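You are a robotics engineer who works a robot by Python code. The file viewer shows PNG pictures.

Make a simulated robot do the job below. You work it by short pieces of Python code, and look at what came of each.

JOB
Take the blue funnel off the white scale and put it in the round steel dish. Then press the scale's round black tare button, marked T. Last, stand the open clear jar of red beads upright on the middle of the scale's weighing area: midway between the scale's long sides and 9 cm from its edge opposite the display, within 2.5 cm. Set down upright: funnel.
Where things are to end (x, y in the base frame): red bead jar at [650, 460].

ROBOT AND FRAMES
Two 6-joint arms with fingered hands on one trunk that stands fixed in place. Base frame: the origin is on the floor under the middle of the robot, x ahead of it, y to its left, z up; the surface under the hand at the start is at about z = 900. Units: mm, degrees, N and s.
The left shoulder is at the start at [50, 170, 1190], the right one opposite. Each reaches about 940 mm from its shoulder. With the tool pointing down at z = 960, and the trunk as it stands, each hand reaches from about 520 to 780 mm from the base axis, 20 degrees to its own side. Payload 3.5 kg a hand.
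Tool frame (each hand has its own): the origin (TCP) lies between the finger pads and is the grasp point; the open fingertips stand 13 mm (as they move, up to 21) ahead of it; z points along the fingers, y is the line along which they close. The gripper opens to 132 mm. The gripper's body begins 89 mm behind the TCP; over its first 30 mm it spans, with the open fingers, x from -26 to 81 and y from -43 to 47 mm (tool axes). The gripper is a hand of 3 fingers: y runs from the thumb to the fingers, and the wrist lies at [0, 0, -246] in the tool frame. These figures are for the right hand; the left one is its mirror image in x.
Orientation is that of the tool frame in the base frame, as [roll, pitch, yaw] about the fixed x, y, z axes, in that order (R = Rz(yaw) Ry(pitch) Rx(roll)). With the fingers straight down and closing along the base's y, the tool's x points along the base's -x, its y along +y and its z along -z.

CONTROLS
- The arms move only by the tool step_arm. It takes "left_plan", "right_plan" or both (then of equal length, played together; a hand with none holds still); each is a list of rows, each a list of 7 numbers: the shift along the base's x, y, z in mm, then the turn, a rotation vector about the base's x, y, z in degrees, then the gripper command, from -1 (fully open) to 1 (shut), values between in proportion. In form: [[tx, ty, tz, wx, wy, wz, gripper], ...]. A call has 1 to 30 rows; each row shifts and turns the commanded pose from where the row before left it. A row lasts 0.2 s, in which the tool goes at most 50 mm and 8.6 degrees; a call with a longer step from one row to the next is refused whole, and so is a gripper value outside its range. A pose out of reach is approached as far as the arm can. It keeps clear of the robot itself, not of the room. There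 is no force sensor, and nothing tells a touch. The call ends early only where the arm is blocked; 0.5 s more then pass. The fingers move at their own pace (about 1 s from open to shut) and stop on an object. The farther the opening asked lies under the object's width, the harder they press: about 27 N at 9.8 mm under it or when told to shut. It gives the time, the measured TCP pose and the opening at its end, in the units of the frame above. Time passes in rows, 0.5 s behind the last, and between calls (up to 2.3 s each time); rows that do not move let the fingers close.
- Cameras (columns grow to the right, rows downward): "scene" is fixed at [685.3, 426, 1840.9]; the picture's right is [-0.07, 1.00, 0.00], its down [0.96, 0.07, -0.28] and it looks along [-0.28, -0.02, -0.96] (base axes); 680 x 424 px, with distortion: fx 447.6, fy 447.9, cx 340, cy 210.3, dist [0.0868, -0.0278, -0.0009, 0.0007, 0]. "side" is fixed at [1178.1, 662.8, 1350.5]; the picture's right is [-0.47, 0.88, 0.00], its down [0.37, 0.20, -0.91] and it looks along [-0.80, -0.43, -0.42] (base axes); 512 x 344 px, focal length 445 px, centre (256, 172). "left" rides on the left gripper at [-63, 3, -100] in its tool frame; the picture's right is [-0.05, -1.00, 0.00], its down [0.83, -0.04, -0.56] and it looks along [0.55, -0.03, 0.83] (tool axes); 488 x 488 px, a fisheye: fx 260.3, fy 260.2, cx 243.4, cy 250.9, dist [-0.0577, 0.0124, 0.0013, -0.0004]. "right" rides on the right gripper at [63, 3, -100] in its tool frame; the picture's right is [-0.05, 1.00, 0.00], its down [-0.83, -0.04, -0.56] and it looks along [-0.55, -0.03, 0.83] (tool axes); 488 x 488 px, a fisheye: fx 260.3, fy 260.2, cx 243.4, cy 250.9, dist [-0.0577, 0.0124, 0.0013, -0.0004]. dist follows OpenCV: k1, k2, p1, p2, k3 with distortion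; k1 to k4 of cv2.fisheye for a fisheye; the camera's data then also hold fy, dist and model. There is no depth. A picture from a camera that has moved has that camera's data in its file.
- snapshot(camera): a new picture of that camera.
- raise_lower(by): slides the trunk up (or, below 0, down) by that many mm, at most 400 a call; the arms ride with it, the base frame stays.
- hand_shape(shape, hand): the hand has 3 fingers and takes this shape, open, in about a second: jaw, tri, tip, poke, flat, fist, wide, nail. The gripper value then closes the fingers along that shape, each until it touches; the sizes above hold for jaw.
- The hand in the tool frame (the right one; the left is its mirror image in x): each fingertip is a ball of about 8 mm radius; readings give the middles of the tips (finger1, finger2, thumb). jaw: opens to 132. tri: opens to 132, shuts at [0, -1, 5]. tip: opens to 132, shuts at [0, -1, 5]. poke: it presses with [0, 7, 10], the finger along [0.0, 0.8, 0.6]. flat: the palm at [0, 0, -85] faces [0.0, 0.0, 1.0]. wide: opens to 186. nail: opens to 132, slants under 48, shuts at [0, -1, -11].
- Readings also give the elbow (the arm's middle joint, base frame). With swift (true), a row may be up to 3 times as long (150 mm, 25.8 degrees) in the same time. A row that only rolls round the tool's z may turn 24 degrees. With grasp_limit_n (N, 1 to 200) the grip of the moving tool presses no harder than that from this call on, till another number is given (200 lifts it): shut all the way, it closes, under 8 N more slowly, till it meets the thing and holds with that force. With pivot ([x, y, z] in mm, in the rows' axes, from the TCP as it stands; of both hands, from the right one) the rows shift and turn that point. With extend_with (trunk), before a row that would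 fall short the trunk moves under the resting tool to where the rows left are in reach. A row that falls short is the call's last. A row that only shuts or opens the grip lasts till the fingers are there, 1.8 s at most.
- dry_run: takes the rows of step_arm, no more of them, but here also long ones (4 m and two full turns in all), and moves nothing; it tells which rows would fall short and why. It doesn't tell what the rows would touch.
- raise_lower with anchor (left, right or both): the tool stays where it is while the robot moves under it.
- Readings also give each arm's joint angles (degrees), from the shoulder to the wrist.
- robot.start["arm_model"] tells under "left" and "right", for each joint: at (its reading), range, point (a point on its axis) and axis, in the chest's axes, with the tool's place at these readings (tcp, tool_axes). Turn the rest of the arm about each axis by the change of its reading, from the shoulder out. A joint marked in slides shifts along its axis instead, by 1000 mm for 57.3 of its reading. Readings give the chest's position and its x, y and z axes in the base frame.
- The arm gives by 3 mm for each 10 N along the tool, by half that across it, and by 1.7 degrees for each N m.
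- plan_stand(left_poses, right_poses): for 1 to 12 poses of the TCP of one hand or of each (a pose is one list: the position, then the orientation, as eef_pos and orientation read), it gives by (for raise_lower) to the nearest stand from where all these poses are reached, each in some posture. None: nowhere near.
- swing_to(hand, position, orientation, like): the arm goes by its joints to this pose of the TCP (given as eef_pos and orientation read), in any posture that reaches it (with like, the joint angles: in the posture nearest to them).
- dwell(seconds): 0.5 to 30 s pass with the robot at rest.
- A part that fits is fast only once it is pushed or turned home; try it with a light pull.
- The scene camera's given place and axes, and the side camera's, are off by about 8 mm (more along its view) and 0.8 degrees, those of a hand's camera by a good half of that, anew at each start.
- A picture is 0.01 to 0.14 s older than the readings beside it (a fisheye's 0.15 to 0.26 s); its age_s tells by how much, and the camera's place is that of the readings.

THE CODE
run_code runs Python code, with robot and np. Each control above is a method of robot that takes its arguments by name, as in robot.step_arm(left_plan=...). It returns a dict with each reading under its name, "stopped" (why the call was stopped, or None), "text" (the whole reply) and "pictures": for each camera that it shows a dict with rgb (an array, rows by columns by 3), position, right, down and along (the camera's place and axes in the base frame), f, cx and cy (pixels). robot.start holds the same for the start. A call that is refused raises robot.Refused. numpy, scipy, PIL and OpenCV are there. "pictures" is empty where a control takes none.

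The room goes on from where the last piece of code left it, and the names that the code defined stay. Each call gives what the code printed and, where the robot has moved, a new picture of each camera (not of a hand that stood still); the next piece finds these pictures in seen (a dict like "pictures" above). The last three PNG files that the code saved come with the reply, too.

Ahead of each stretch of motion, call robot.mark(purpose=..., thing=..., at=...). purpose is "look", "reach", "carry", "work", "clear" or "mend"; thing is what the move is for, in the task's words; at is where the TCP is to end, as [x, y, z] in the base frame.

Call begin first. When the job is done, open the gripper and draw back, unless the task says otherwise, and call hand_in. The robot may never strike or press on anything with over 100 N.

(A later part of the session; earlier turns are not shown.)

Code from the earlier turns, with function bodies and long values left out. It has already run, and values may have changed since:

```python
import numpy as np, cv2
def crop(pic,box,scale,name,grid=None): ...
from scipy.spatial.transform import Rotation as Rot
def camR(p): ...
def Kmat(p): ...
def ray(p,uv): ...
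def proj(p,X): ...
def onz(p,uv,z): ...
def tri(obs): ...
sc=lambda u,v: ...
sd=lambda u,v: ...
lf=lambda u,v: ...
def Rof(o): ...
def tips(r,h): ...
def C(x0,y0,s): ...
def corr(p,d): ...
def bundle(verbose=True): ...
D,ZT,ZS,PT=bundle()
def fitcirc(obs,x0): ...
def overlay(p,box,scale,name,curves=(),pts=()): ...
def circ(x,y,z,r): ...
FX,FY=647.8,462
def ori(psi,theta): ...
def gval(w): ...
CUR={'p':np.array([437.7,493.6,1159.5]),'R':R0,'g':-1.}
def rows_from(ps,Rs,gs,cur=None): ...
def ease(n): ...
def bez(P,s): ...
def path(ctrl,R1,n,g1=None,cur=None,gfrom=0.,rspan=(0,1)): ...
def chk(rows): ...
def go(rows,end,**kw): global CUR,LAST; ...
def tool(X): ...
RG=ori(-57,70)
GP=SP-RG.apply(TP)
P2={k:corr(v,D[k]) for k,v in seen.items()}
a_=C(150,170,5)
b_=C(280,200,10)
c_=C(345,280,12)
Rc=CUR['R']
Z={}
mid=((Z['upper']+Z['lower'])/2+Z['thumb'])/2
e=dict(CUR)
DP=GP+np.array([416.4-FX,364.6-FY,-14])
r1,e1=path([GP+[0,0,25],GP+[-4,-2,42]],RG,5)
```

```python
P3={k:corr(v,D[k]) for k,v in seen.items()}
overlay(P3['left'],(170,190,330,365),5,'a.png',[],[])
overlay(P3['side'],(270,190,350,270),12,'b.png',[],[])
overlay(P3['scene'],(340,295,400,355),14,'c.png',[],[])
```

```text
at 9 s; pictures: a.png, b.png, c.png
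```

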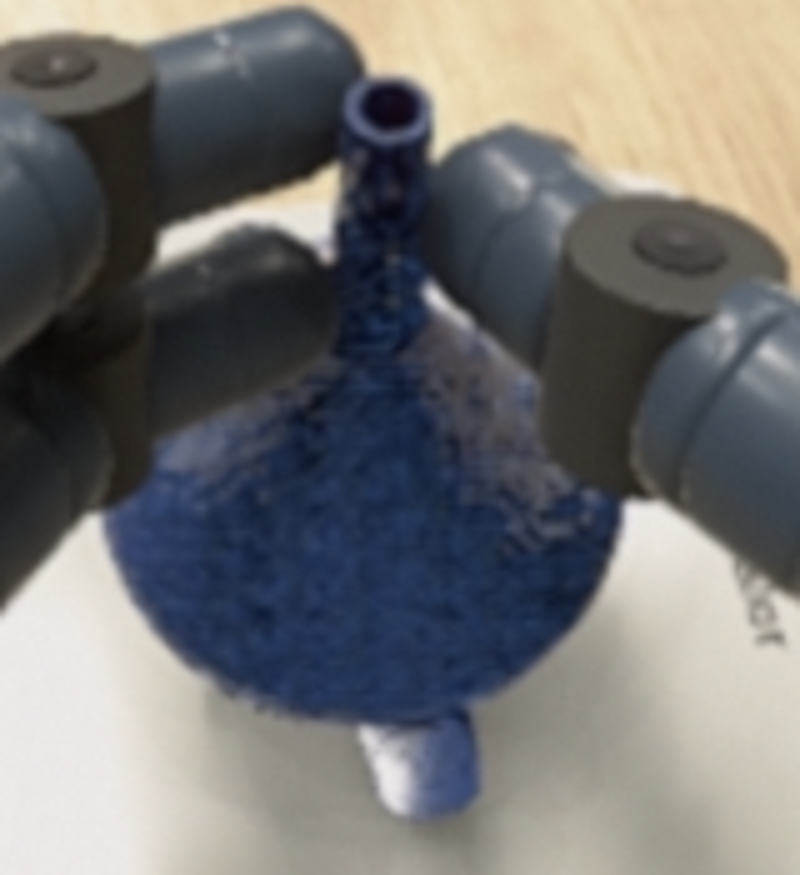

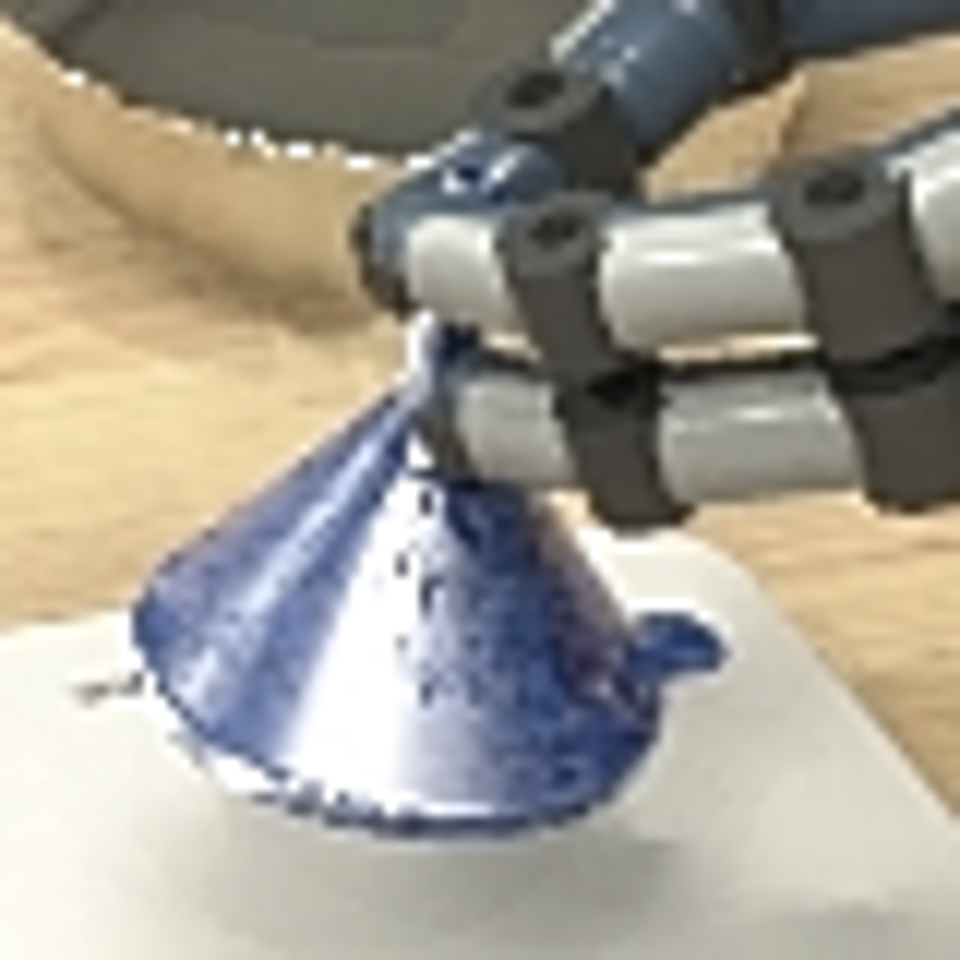

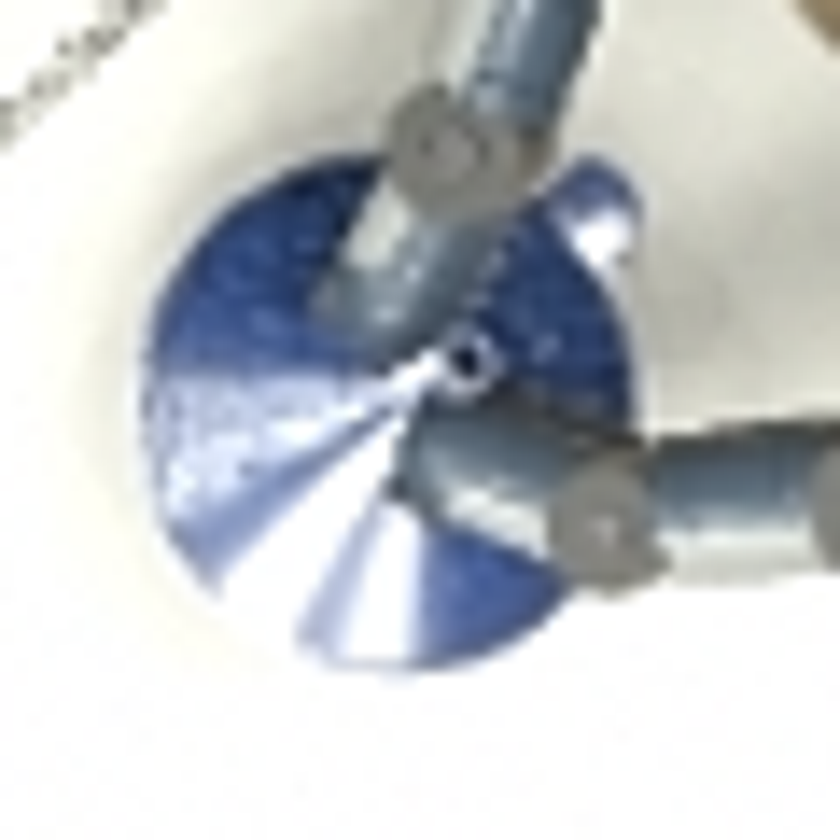

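```python
a_=C(170,190,5); b_=C(270,190,12); c_=C(340,295,14)
top,e=tri([(P3['left'],a_(388,108)),(P3['side'],b_(468,175)),(P3['scene'],c_(466,360))])
base,e2=tri([(P3['side'],b_(398,682)),(P3['scene'],c_(388,412))])
ax=(top-base)/np.linalg.norm(top-base); print(top,base,e,e2,np.degrees(np.arccos(ax[2])),np.degrees(np.arctan2(ax[1],ax[0])))
bt=CUR['R'].inv().apply(base-CUR['p']); print('base in tool',bt)
RD=ori(-57,63.5)
HP=np.array([416.4,364.6,926])-RD.apply(bt); print(HP)
r1,e1=path([[560,430,1040],[HP[0],HP[1],1052],HP],RD,14)
ps=CUR['p']+np.cumsum(np.array(r1)[:,:3],0); print(np.c_[np.linalg.norm(ps[:,:2]-HP[:2],axis=1),ps[:,2]-59])
assert np.degrees(np.arccos(ax[2]))<12
r=go(r1,e1)
```

```text
[ 642.   462.9 1035. ] [645.8 457.5 961.3] [0.7, 0.6, 1.0] [0.1, 0.1] 5.127294293786094 125.1318601898884
base in tool [53.5 -0.6 28.6]
[416.  366.4 986.7]
[[237.2 964.2]
 [223.1 966.8]
 [203.7 969.9]
 [179.3 973. ]
 [150.9 975.7]
 [120.3 977. ]
 [ 89.8 976.5]
 [ 61.8 973.6]
 [ 38.4 968.2]
 [ 20.9 960.6]
 [  9.4 951.5]
 [  3.1 942.2]
 [  0.5 933.9]
 [  0.  927.7]]
14 rows, max step 30.6 max turn 0.6
stopped None pos [416.1, 365.4, 986.9] cmd [416.  366.4 986.7] ori [-179.4, 63.6, 123.5] cmd [180.   63.5 123. ] w 6.9 tips [[-12.1, 9.9, 5.9], [12.7, 11.5, 5.1], [0.0, -10.9, 4.0]] q [57.1, 78.4, 0.0, 2.4, 58.1, -105.6, -21.6] chest [0.2, 1.0, 1190.5]
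at 12 s; pictures: scene, left, side
```

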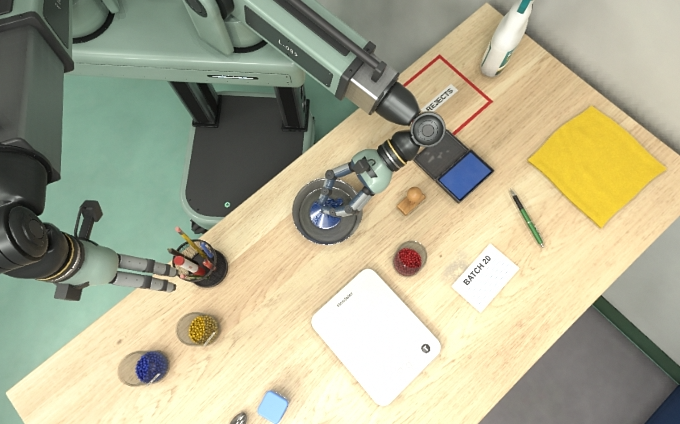

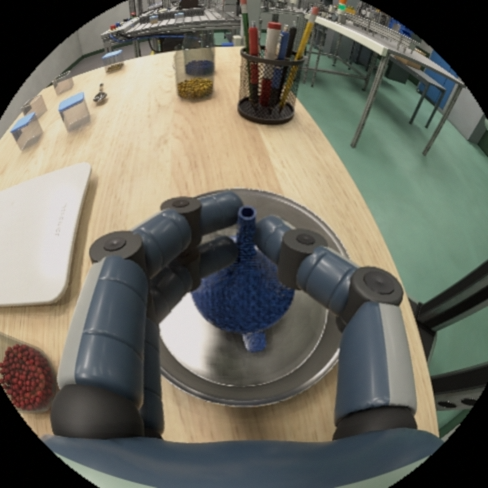

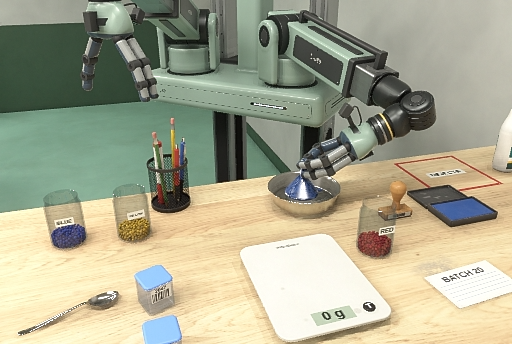

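```python
P4={k:corr(v,D[k]) for k,v in seen.items()}
cd=[circ(416.4,364.6,944,74.3),circ(416.4,364.6,914,62.5),circ(416.4,364.6,926,34.6)]
overlay(P4['left'],(140,180,360,415),4,'a.png',cd,[])
overlay(P4['side'],(260,150,350,225),11,'b.png',cd,[])
overlay(P4['scene'],(285,170,370,250),11,'c.png',cd,[])
```

```text
at 12 s; pictures: a.png, b.png, c.png
```

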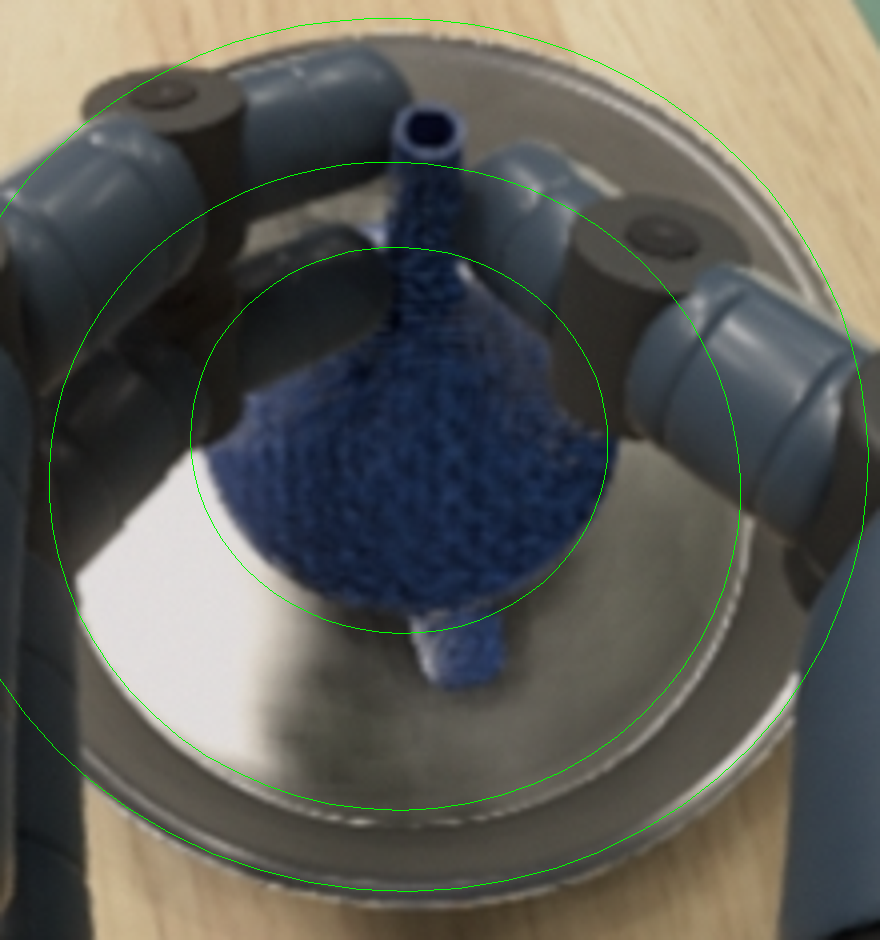

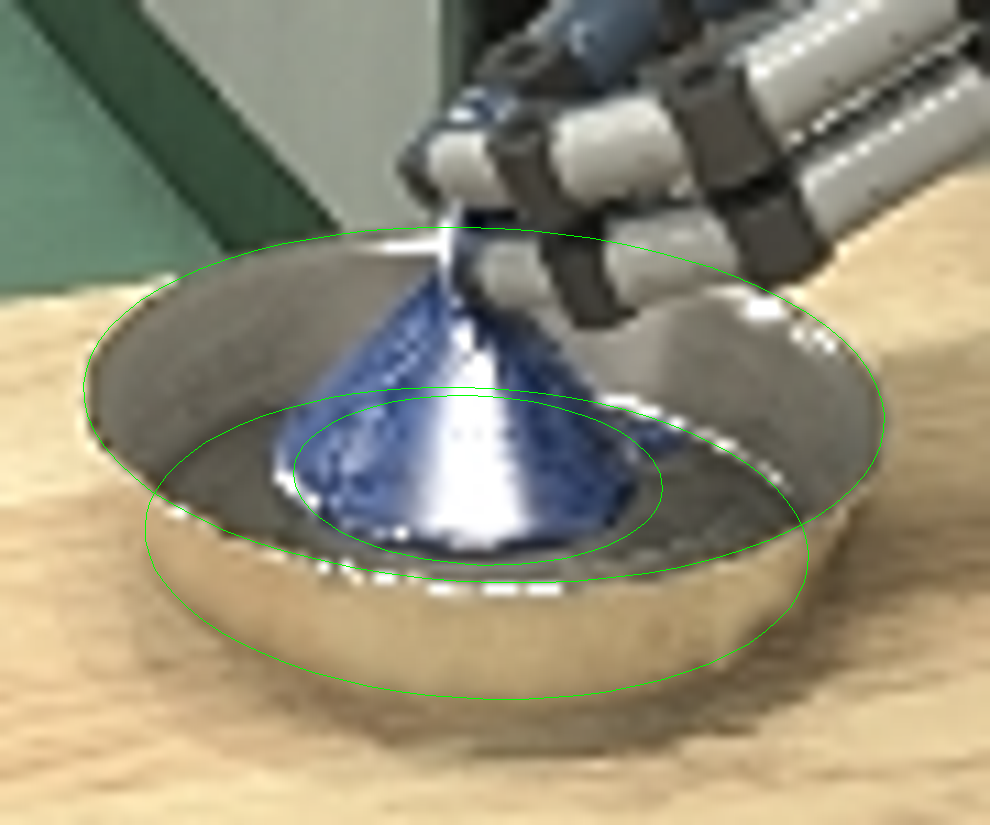

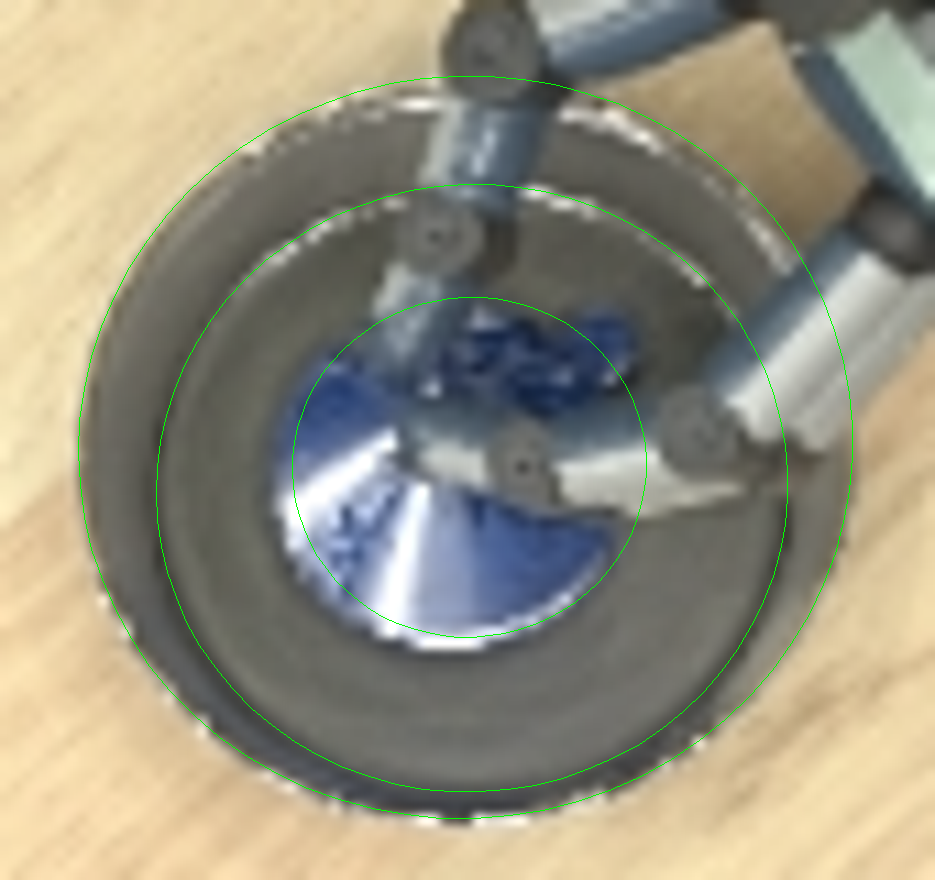

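```python
a_=C(140,180,4); b_=C(260,150,11); c_=C(285,170,11)
base,e2=tri([(P4['side'],b_(456,468)),(P4['scene'],c_(446,480))]); print(base,e2)
assert 922<base[2]<933
r1,e1=path([CUR['p']+[-1.5,2.5,907.5-base[2]]],RD,5)
r=go(r1,e1)
```

```text
[420.1 361.  928.9] [0.6, 0.6]
5 rows, max step 5.8 max turn 0.0
stopped None pos [413.2, 367.9, 969.5] cmd [414.5 368.9 965.3] ori [179.4, 63.8, 122.5] cmd [180.   63.5 123. ] w 7.3 tips [[-12.1, 9.9, 5.9], [11.8, 12.8, 5.3], [-0.4, -12.4, 4.1]] q [57.6, 76.1, 0.0, 2.7, 57.8, -104.8, -24.2] chest [-1.0, 0.6, 1189.9]
at 14 s; pictures: scene, left, side
```

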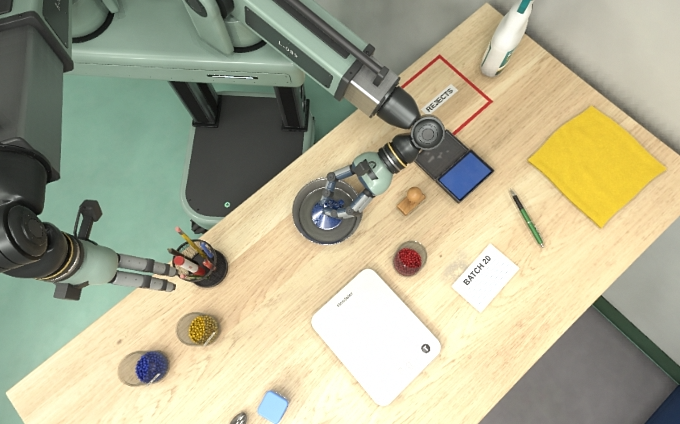

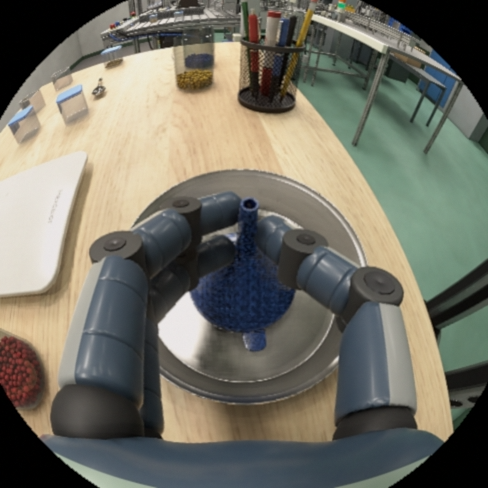

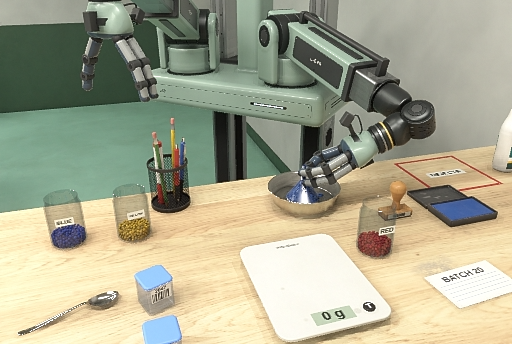

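```python
p0=CUR['p']+[0,0,5.5]
UP=np.array([455,440,1065.])
robot.mark(purpose='clear',thing='blue funnel',at=[float(v) for v in UP])
g=gval(40)
rows=[[0,0,5.5,0,0,0,1.],[0,0,0,0,0,0,1.],[0,0,0,0,0,0,g]]
c={'p':p0,'R':RD,'g':g}
r1,e1=path([p0+[-18,28,45],p0+[0,55,90],UP],ori(-40,45),9,cur=c,rspan=(.25,1))
r=go(rows+r1,e1)
```

```text
12 rows, max step 20.9 max turn 5.1
stopped None pos [455.5, 439.7, 1065.4] cmd [ 455.  440. 1065.] ori [-180.0, 45.0, 140.2] cmd [180.  45. 140.] w 39.4 tips [[-11.4, 27.4, 5.3], [12.5, 28.3, 5.0], [0.2, -29.3, 4.0]] q [54.4, 96.2, 0.0, 2.9, 45.3, -97.4, 1.4] chest [0.0, 0.1, 1189.9]
at 18 s; pictures: scene, left, side
```

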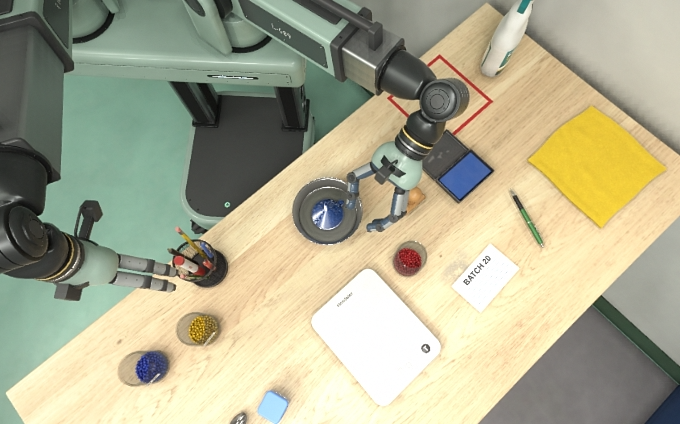

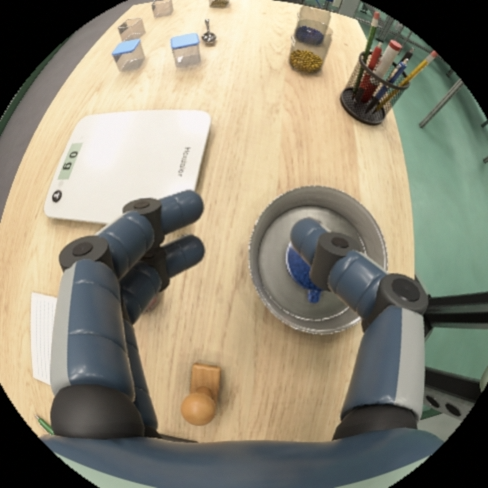

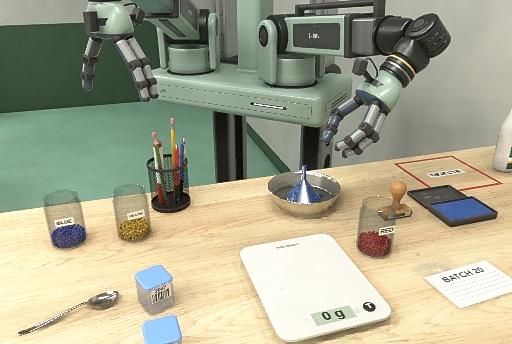

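```python
P5={k:corr(v,D[k]) for k,v in seen.items()}
overlay(P5['side'],(295,290,395,335),10,'a.png',[],[])
overlay(P5['left'],(35,130,125,230),9,'b.png',[],[PT['T']])
robot.mark(purpose='reach',thing='tare button',at=[682.,574.,930.])
r=robot.hand_shape(shape='poke',hand='left'); print(r['text'])
```

```text
t: 19.2
left_eef_pos: [455.6, 439.5, 1065.4]
left_orientation: [-180.0, 45.0, 140.2]
left_gripper_width: 0.3
left_shape: poke
left_fingertips: [[-12.4, 15.9, -19.1], [12.1, 15.5, -19.3], [-0.1, 26.6, -14.7]]
left_joint angles: [54.4, 96.2, 0.0, 2.8, 45.3, -97.3, 1.4]
left_elbow: [265.0, 468.6, 1231.2]
right_eef_pos: [603.0, 69.2, 1154.6]
right_orientation: [-179.9, -0.1, -180.0]
right_gripper_width: 131.7
right_shape: jaw
right_fingertips: [[11.9, 73.2, 4.7], [-11.7, 74.0, 5.6], [0.2, -74.7, 4.0]]
right_joint angles: [-23.3, 109.4, 0.0, 12.5, 0.0, -109.4, -66.7]
right_elbow: [517.0, 27.3, 1366.8]
trunk travel left (down, up): [-675.0, 35.0]
chest position: [0.0, 0.1, 1189.9]
chest axes: [[1.0, 0.0, 0.0], [0.0, 1.0, -0.0007], [0.0, 0.0007, 1.0]]
at 19 s; pictures: scene, left, side, a.png, b.png
```

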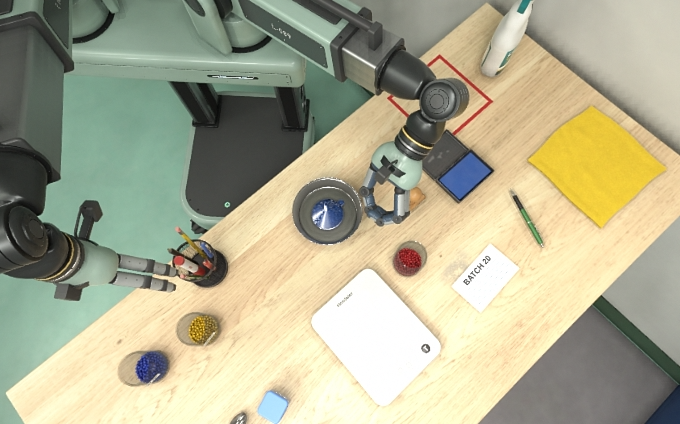

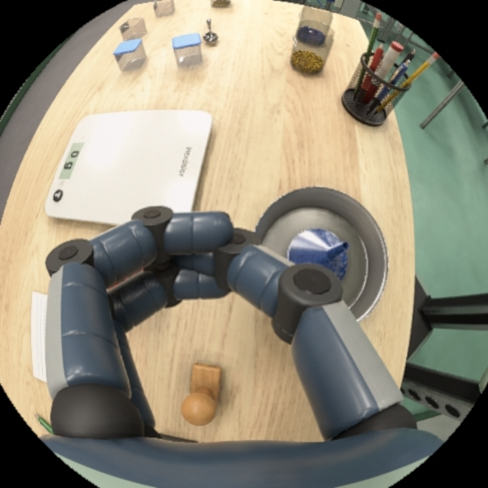

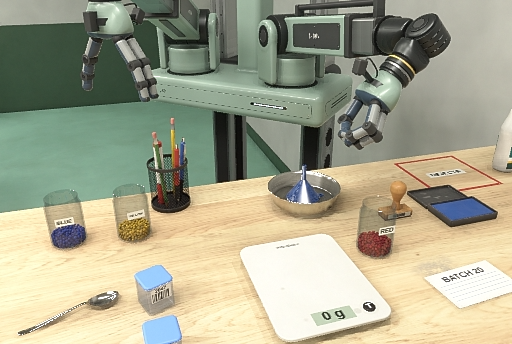

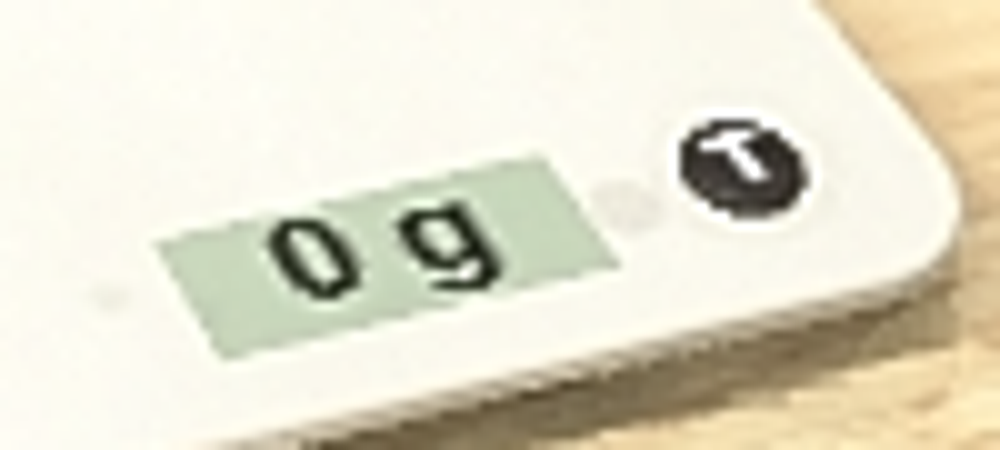

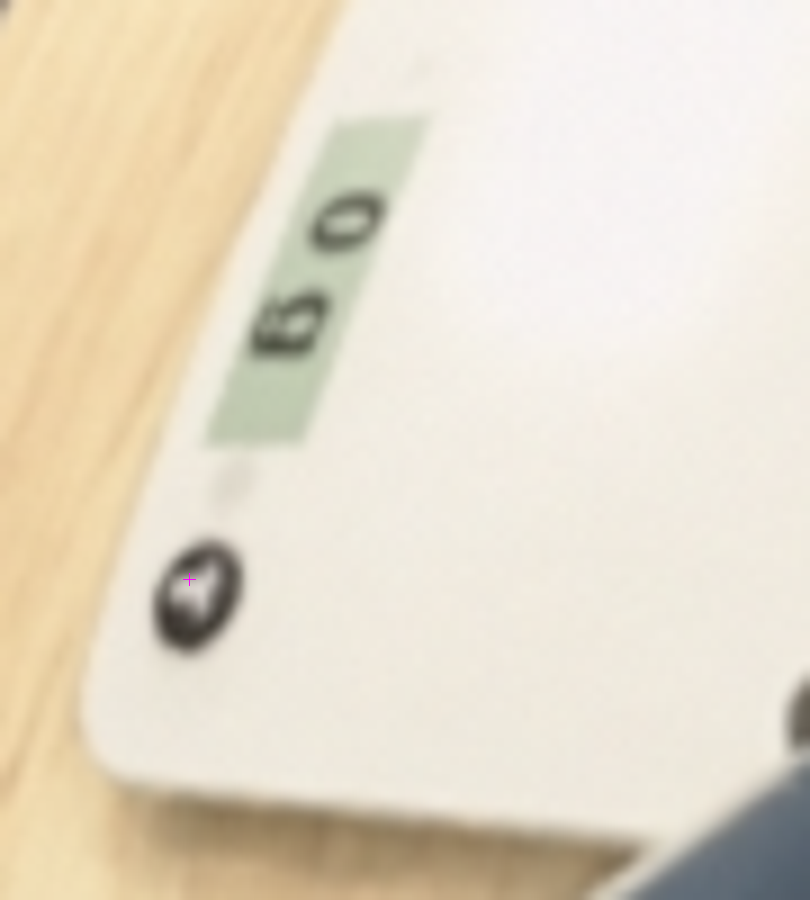

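```python
s1=robot.snapshot(camera='left'); print(s1['text'])
s2=robot.snapshot(camera='side'); s3=robot.snapshot(camera='scene')
crop(s1['pictures']['left'],(30,180,430,450),3,'a.png')
crop(s2['pictures']['side'],(315,70,415,160),10,'b.png')
crop(s3['pictures']['scene'],(345,140,435,235),10,'c.png')
```

```text
taken
at 19 s; pictures: a.png, b.png, c.png
```

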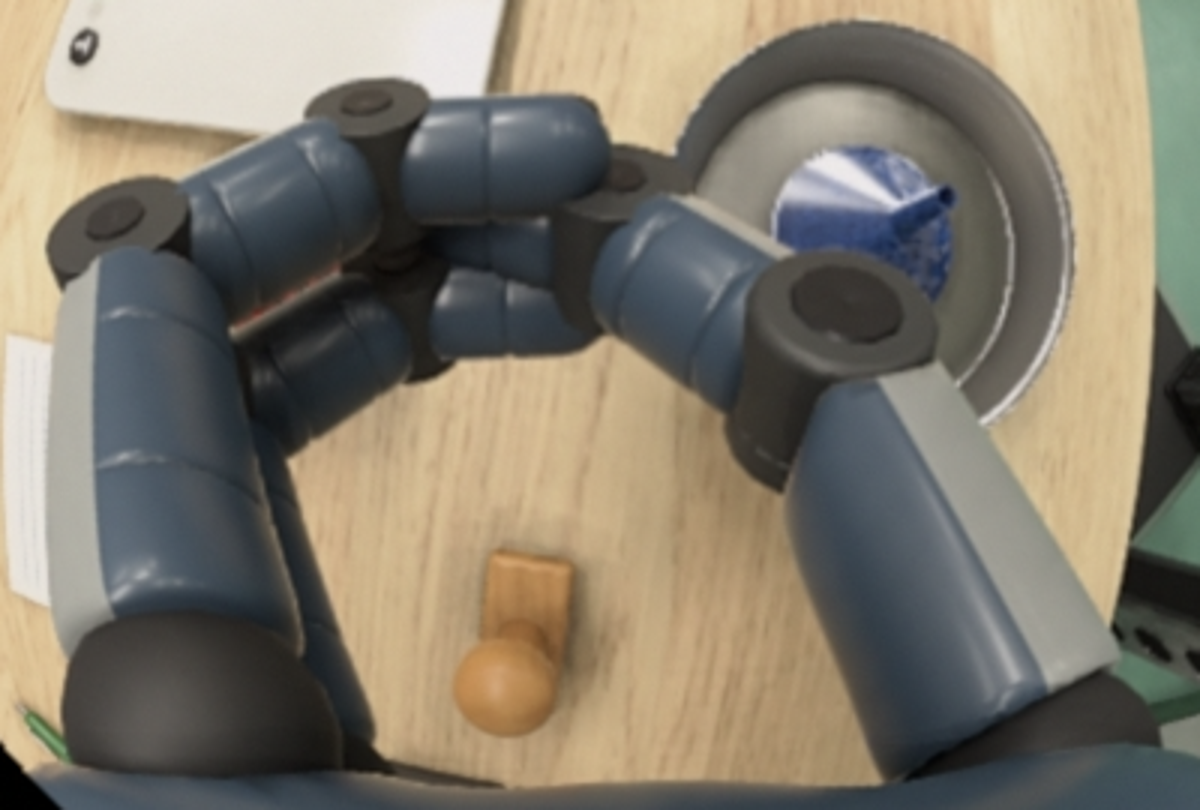

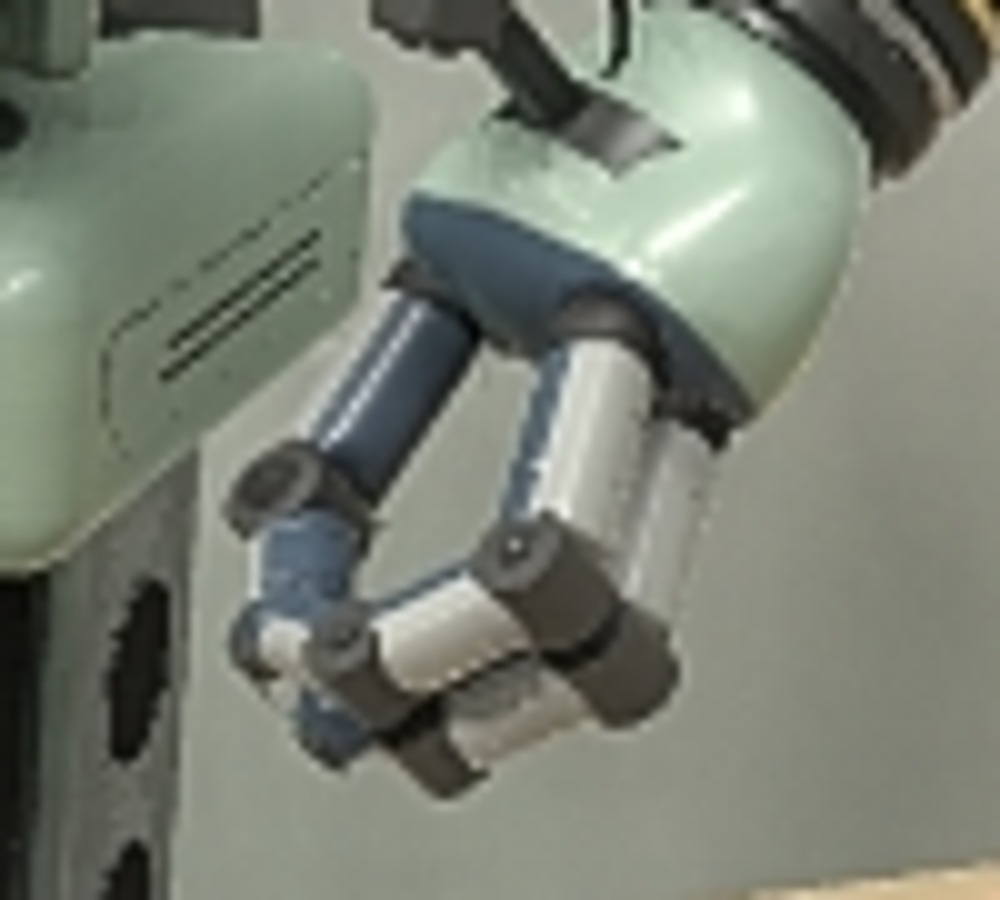

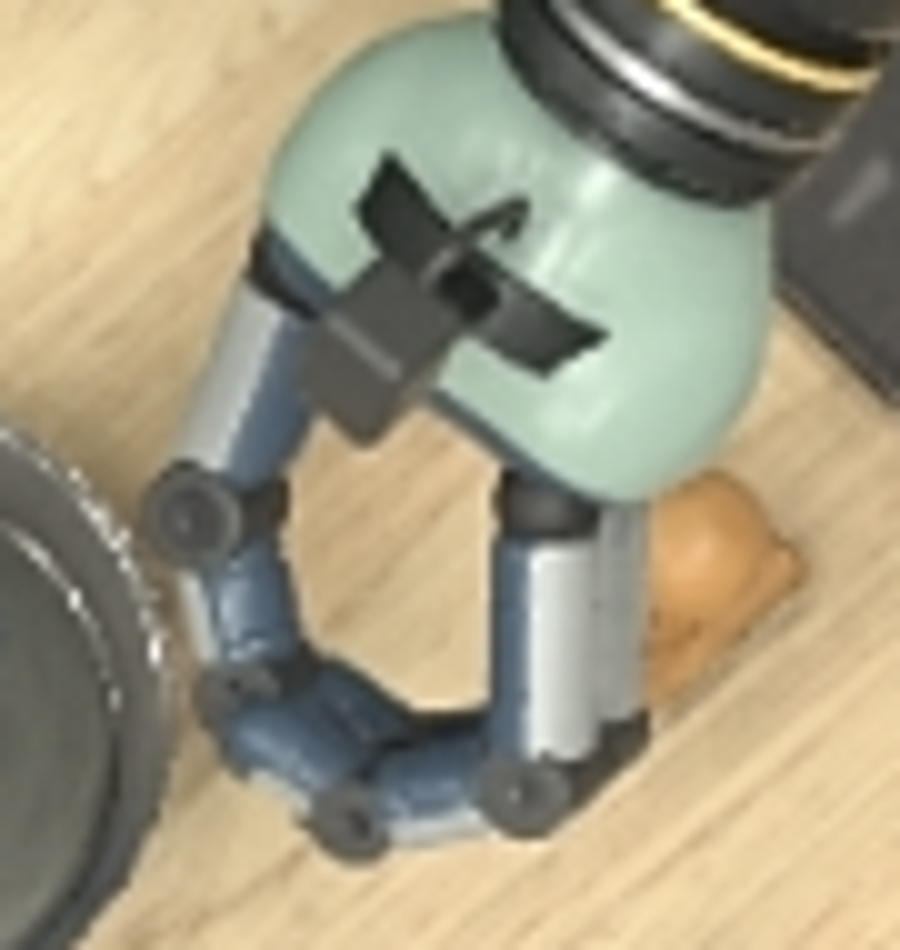

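```python
TB=np.array([682.3,574.3,920.3]); RP=ori(20,16.5)
BALL=np.array([0,0.6,5.2])
TOUCH=TB+[0,0,8]-RP.apply(BALL); print(TOUCH,np.linalg.norm(TOUCH-RP.apply([0,0,246])-[50,170,1191]))
CUR['g']=-1.
r1,e1=path([[600,520,1075],TOUCH+[0,0,100],TOUCH+[0,0,35]],RP,14,-1.); chk(r1)
d=robot.dry_run(left_plan=r1+[[0,0,-40.,0,0,0,-1]]); print(d['text'])
assert 'every row is in reach' in d['text']
robot.mark(purpose='reach',thing='tare button',at=[float(round(v)) for v in TOUCH])
r=go(r1,e1,grasp_limit_n=200)
```

```text
[681.1 573.2 933.3] 681.264061848413
14 rows, max step 33.3 max turn 6.4
every row is in reach
left fingertips at the last pose, as now bent (base frame): [[681.0, 590.0, 949.0], [660.0, 581.0, 943.0], [668.0, 597.0, 941.0]]
14 rows, max step 33.3 max turn 6.4
stopped None pos [680.7, 572.6, 966.4] cmd [681.1 573.2 968.3] ori [179.7, 16.4, -160.0] cmd [ 180.    16.5 -160. ] w 0.3 tips [[-12.0, 16.8, -19.5], [12.2, 15.8, -20.5], [-0.3, 26.8, -16.7]] q [33.8, 91.2, 0.0, 14.9, 3.8, -75.3, 75.8] chest [0.4, 0.2, 1189.9]
at 23 s; pictures: scene, left, side
```

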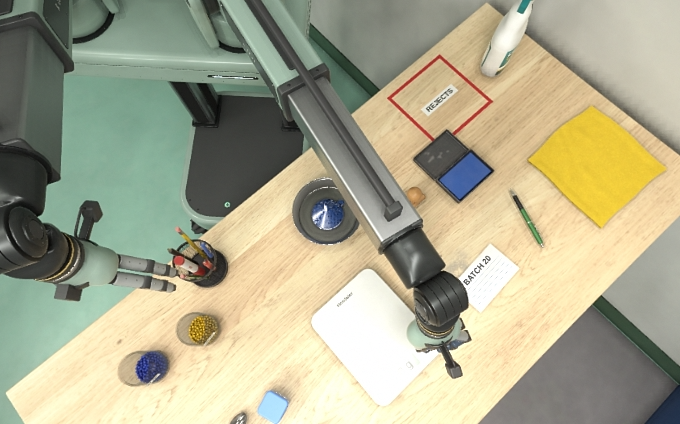

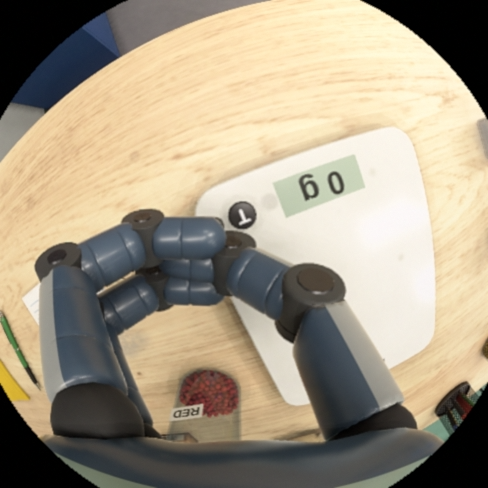

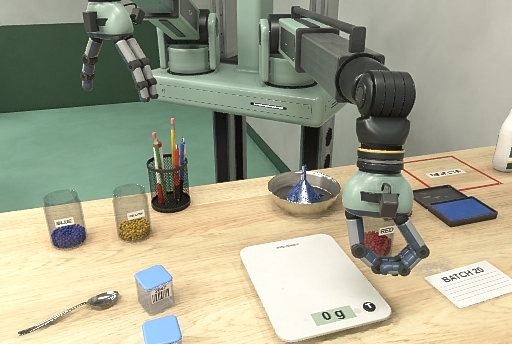

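```python
RP=ori(20,16.5)*Rot.from_euler('x',-18,degrees=True)
TH=np.array([-0.8,-75.3,4.5])
TOUCH=TB+[0,0,8]-RP.apply(TH); print(TOUCH,np.linalg.norm(TOUCH-RP.apply([0,0,246])-[50,170,1191]),'finger tips',TOUCH+RP.apply([12,74,5]))
robot.mark(purpose='reach',thing='tare button',at=[float(round(v)) for v in TOUCH])
r=robot.hand_shape(shape='jaw',hand='left'); print(r['left_gripper_width'],r['left_fingertips'])
assert r['left_gripper_width']>120
r1,e1=path([TOUCH+[0,-8,42],TOUCH+[0,0,16]],RP,6,-1.)
d=robot.dry_run(left_plan=r1+[[0,0,-22.,0,0,0,-1]]); print(d['text'])
assert 'every row is in reach' in d['text']
r=go(r1,e1)
```

```text
[650.2 637.4 954.5] 676.2051664584995 finger tips [610.  699.2 968.4]
129.8 [[-11.6, 71.6, 6.6], [12.0, 68.5, 5.5], [0.2, -68.0, 6.8]]
every row is in reach
left fingertips at the last pose, as now bent (base frame): [[632.0, 705.0, 967.0], [612.0, 695.0, 959.0], [679.0, 581.0, 921.0]]
6 rows, max step 19.9 max turn 4.0
stopped None pos [649.8, 637.2, 969.2] cmd [650.2 637.4 970.5] ori [162.1, 16.4, -159.7] cmd [ 162.    16.5 -160. ] w 131.5 tips [[-11.8, 74.2, 6.5], [12.2, 74.0, 4.7], [-0.2, -74.9, 3.8]] q [33.5, 90.5, 0.0, 14.6, -14.6, -71.0, 81.7] chest [0.3, 0.2, 1189.9]
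at 25 s; pictures: scene, left, side
```

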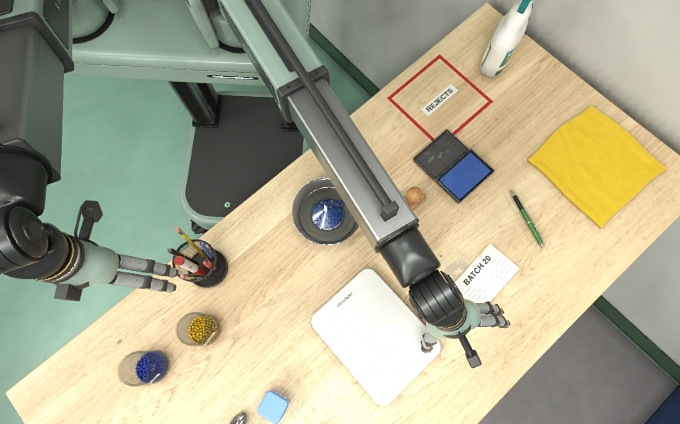

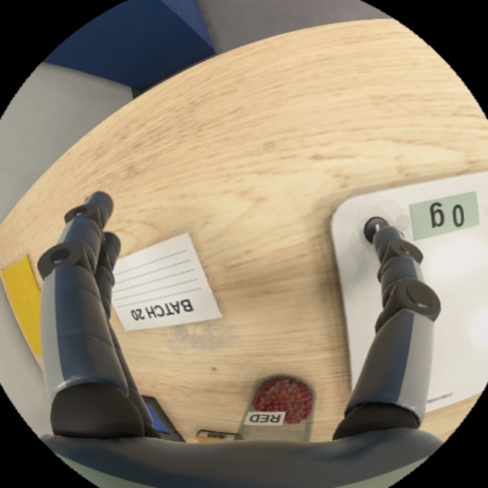

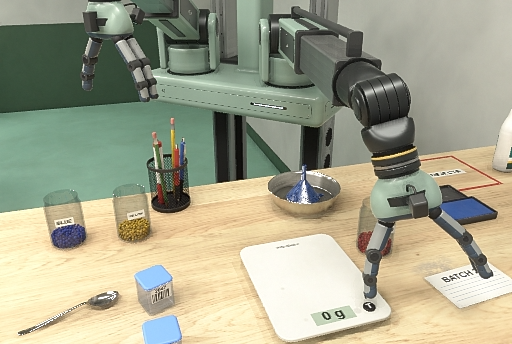

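```python
P6={k:corr(v,D[k]) for k,v in seen.items()}
tl=tips(r,'left'); print(tl)
overlay(P6['left'],(345,200,425,280),11,'a.png',[circ(*TB,9)],[tl[2],TB])
overlay(P6['side'],(345,265,395,320),16,'b.png',[circ(*TB,9)],[tl[2],TB])
overlay(P6['scene'],(405,325,450,365),18,'c.png',[circ(*TB,9)],[tl[2],TB])
```

```text
[[630.8 707.6 988.5]
 [609.1 698.7 983.3]
 [681.4 574.1 943.7]]
at 25 s; pictures: a.png, b.png, c.png
```

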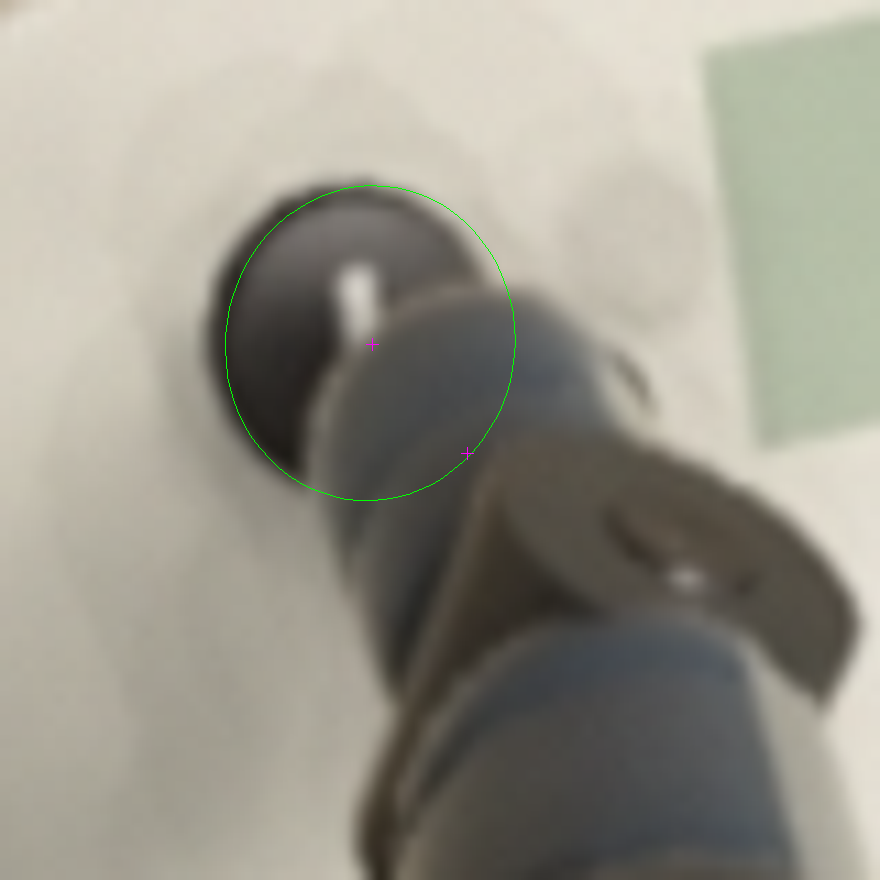

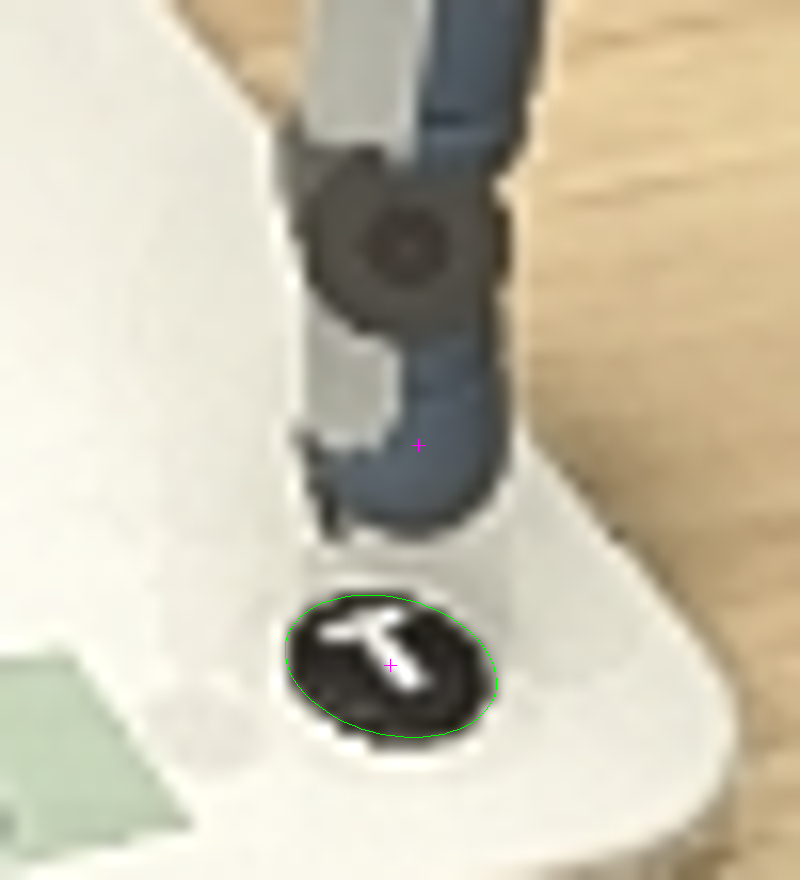

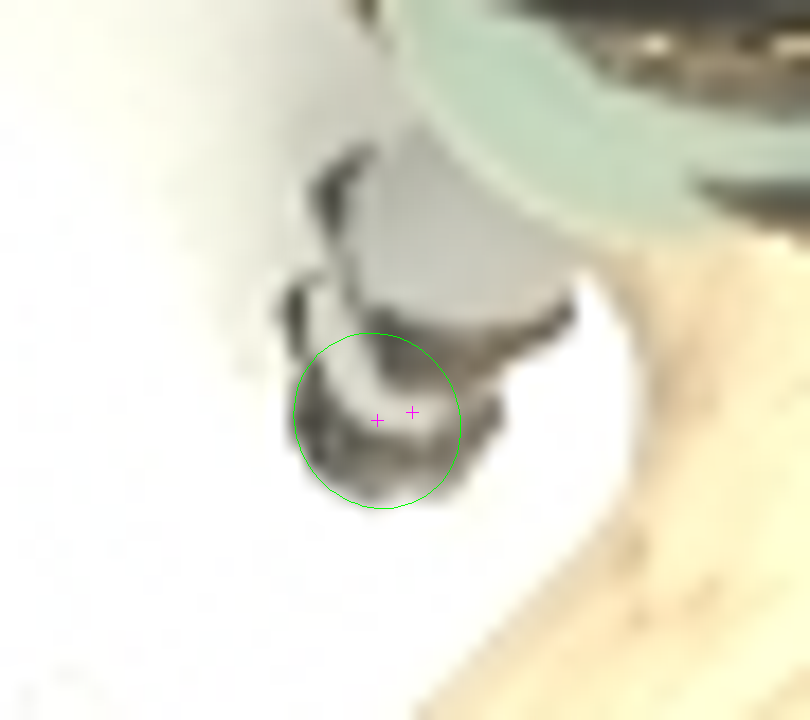

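```python
PRS=CUR['p']+[0.3,2.3,-19.5]
robot.mark(purpose='work',thing='tare button',at=[float(round(v)) for v in PRS])
rows=[[0.2,1.5,-6,0,0,0,-1],[0.1,0.8,-6,0,0,0,-1],[0,0,-4,0,0,0,-1],[0,0,-2,0,0,0,-1],[0,0,-1.5,0,0,0,-1]]
r=go(rows,{'p':PRS,'R':RP,'g':-1.})
print(tips(r,'left'))
s1=robot.snapshot(camera='left'); s2=robot.snapshot(camera='side')
crop(s1['pictures']['left'],(345,190,488,290),7,'a.png')
crop(s2['pictures']['side'],(300,270,400,335),10,'b.png')
```

```text
5 rows, max step 6.2 max turn 0.0
stopped None pos [649.2, 639.2, 955.0] cmd [650.5 639.7 951. ] ori [162.3, 16.4, -159.7] cmd [ 162.    16.5 -160. ] w 131.5 tips [[-11.8, 74.2, 6.5], [12.2, 74.0, 4.7], [-0.2, -74.9, 3.8]] q [33.7, 89.1, 0.0, 14.7, -14.4, -69.7, 81.9] chest [-0.2, -0.1, 1190.0]
[[630.3 709.7 974. ]
 [608.5 700.8 968.8]
 [680.7 576.  929.7]]
at 26 s; pictures: scene, left, side, a.png, b.png
```

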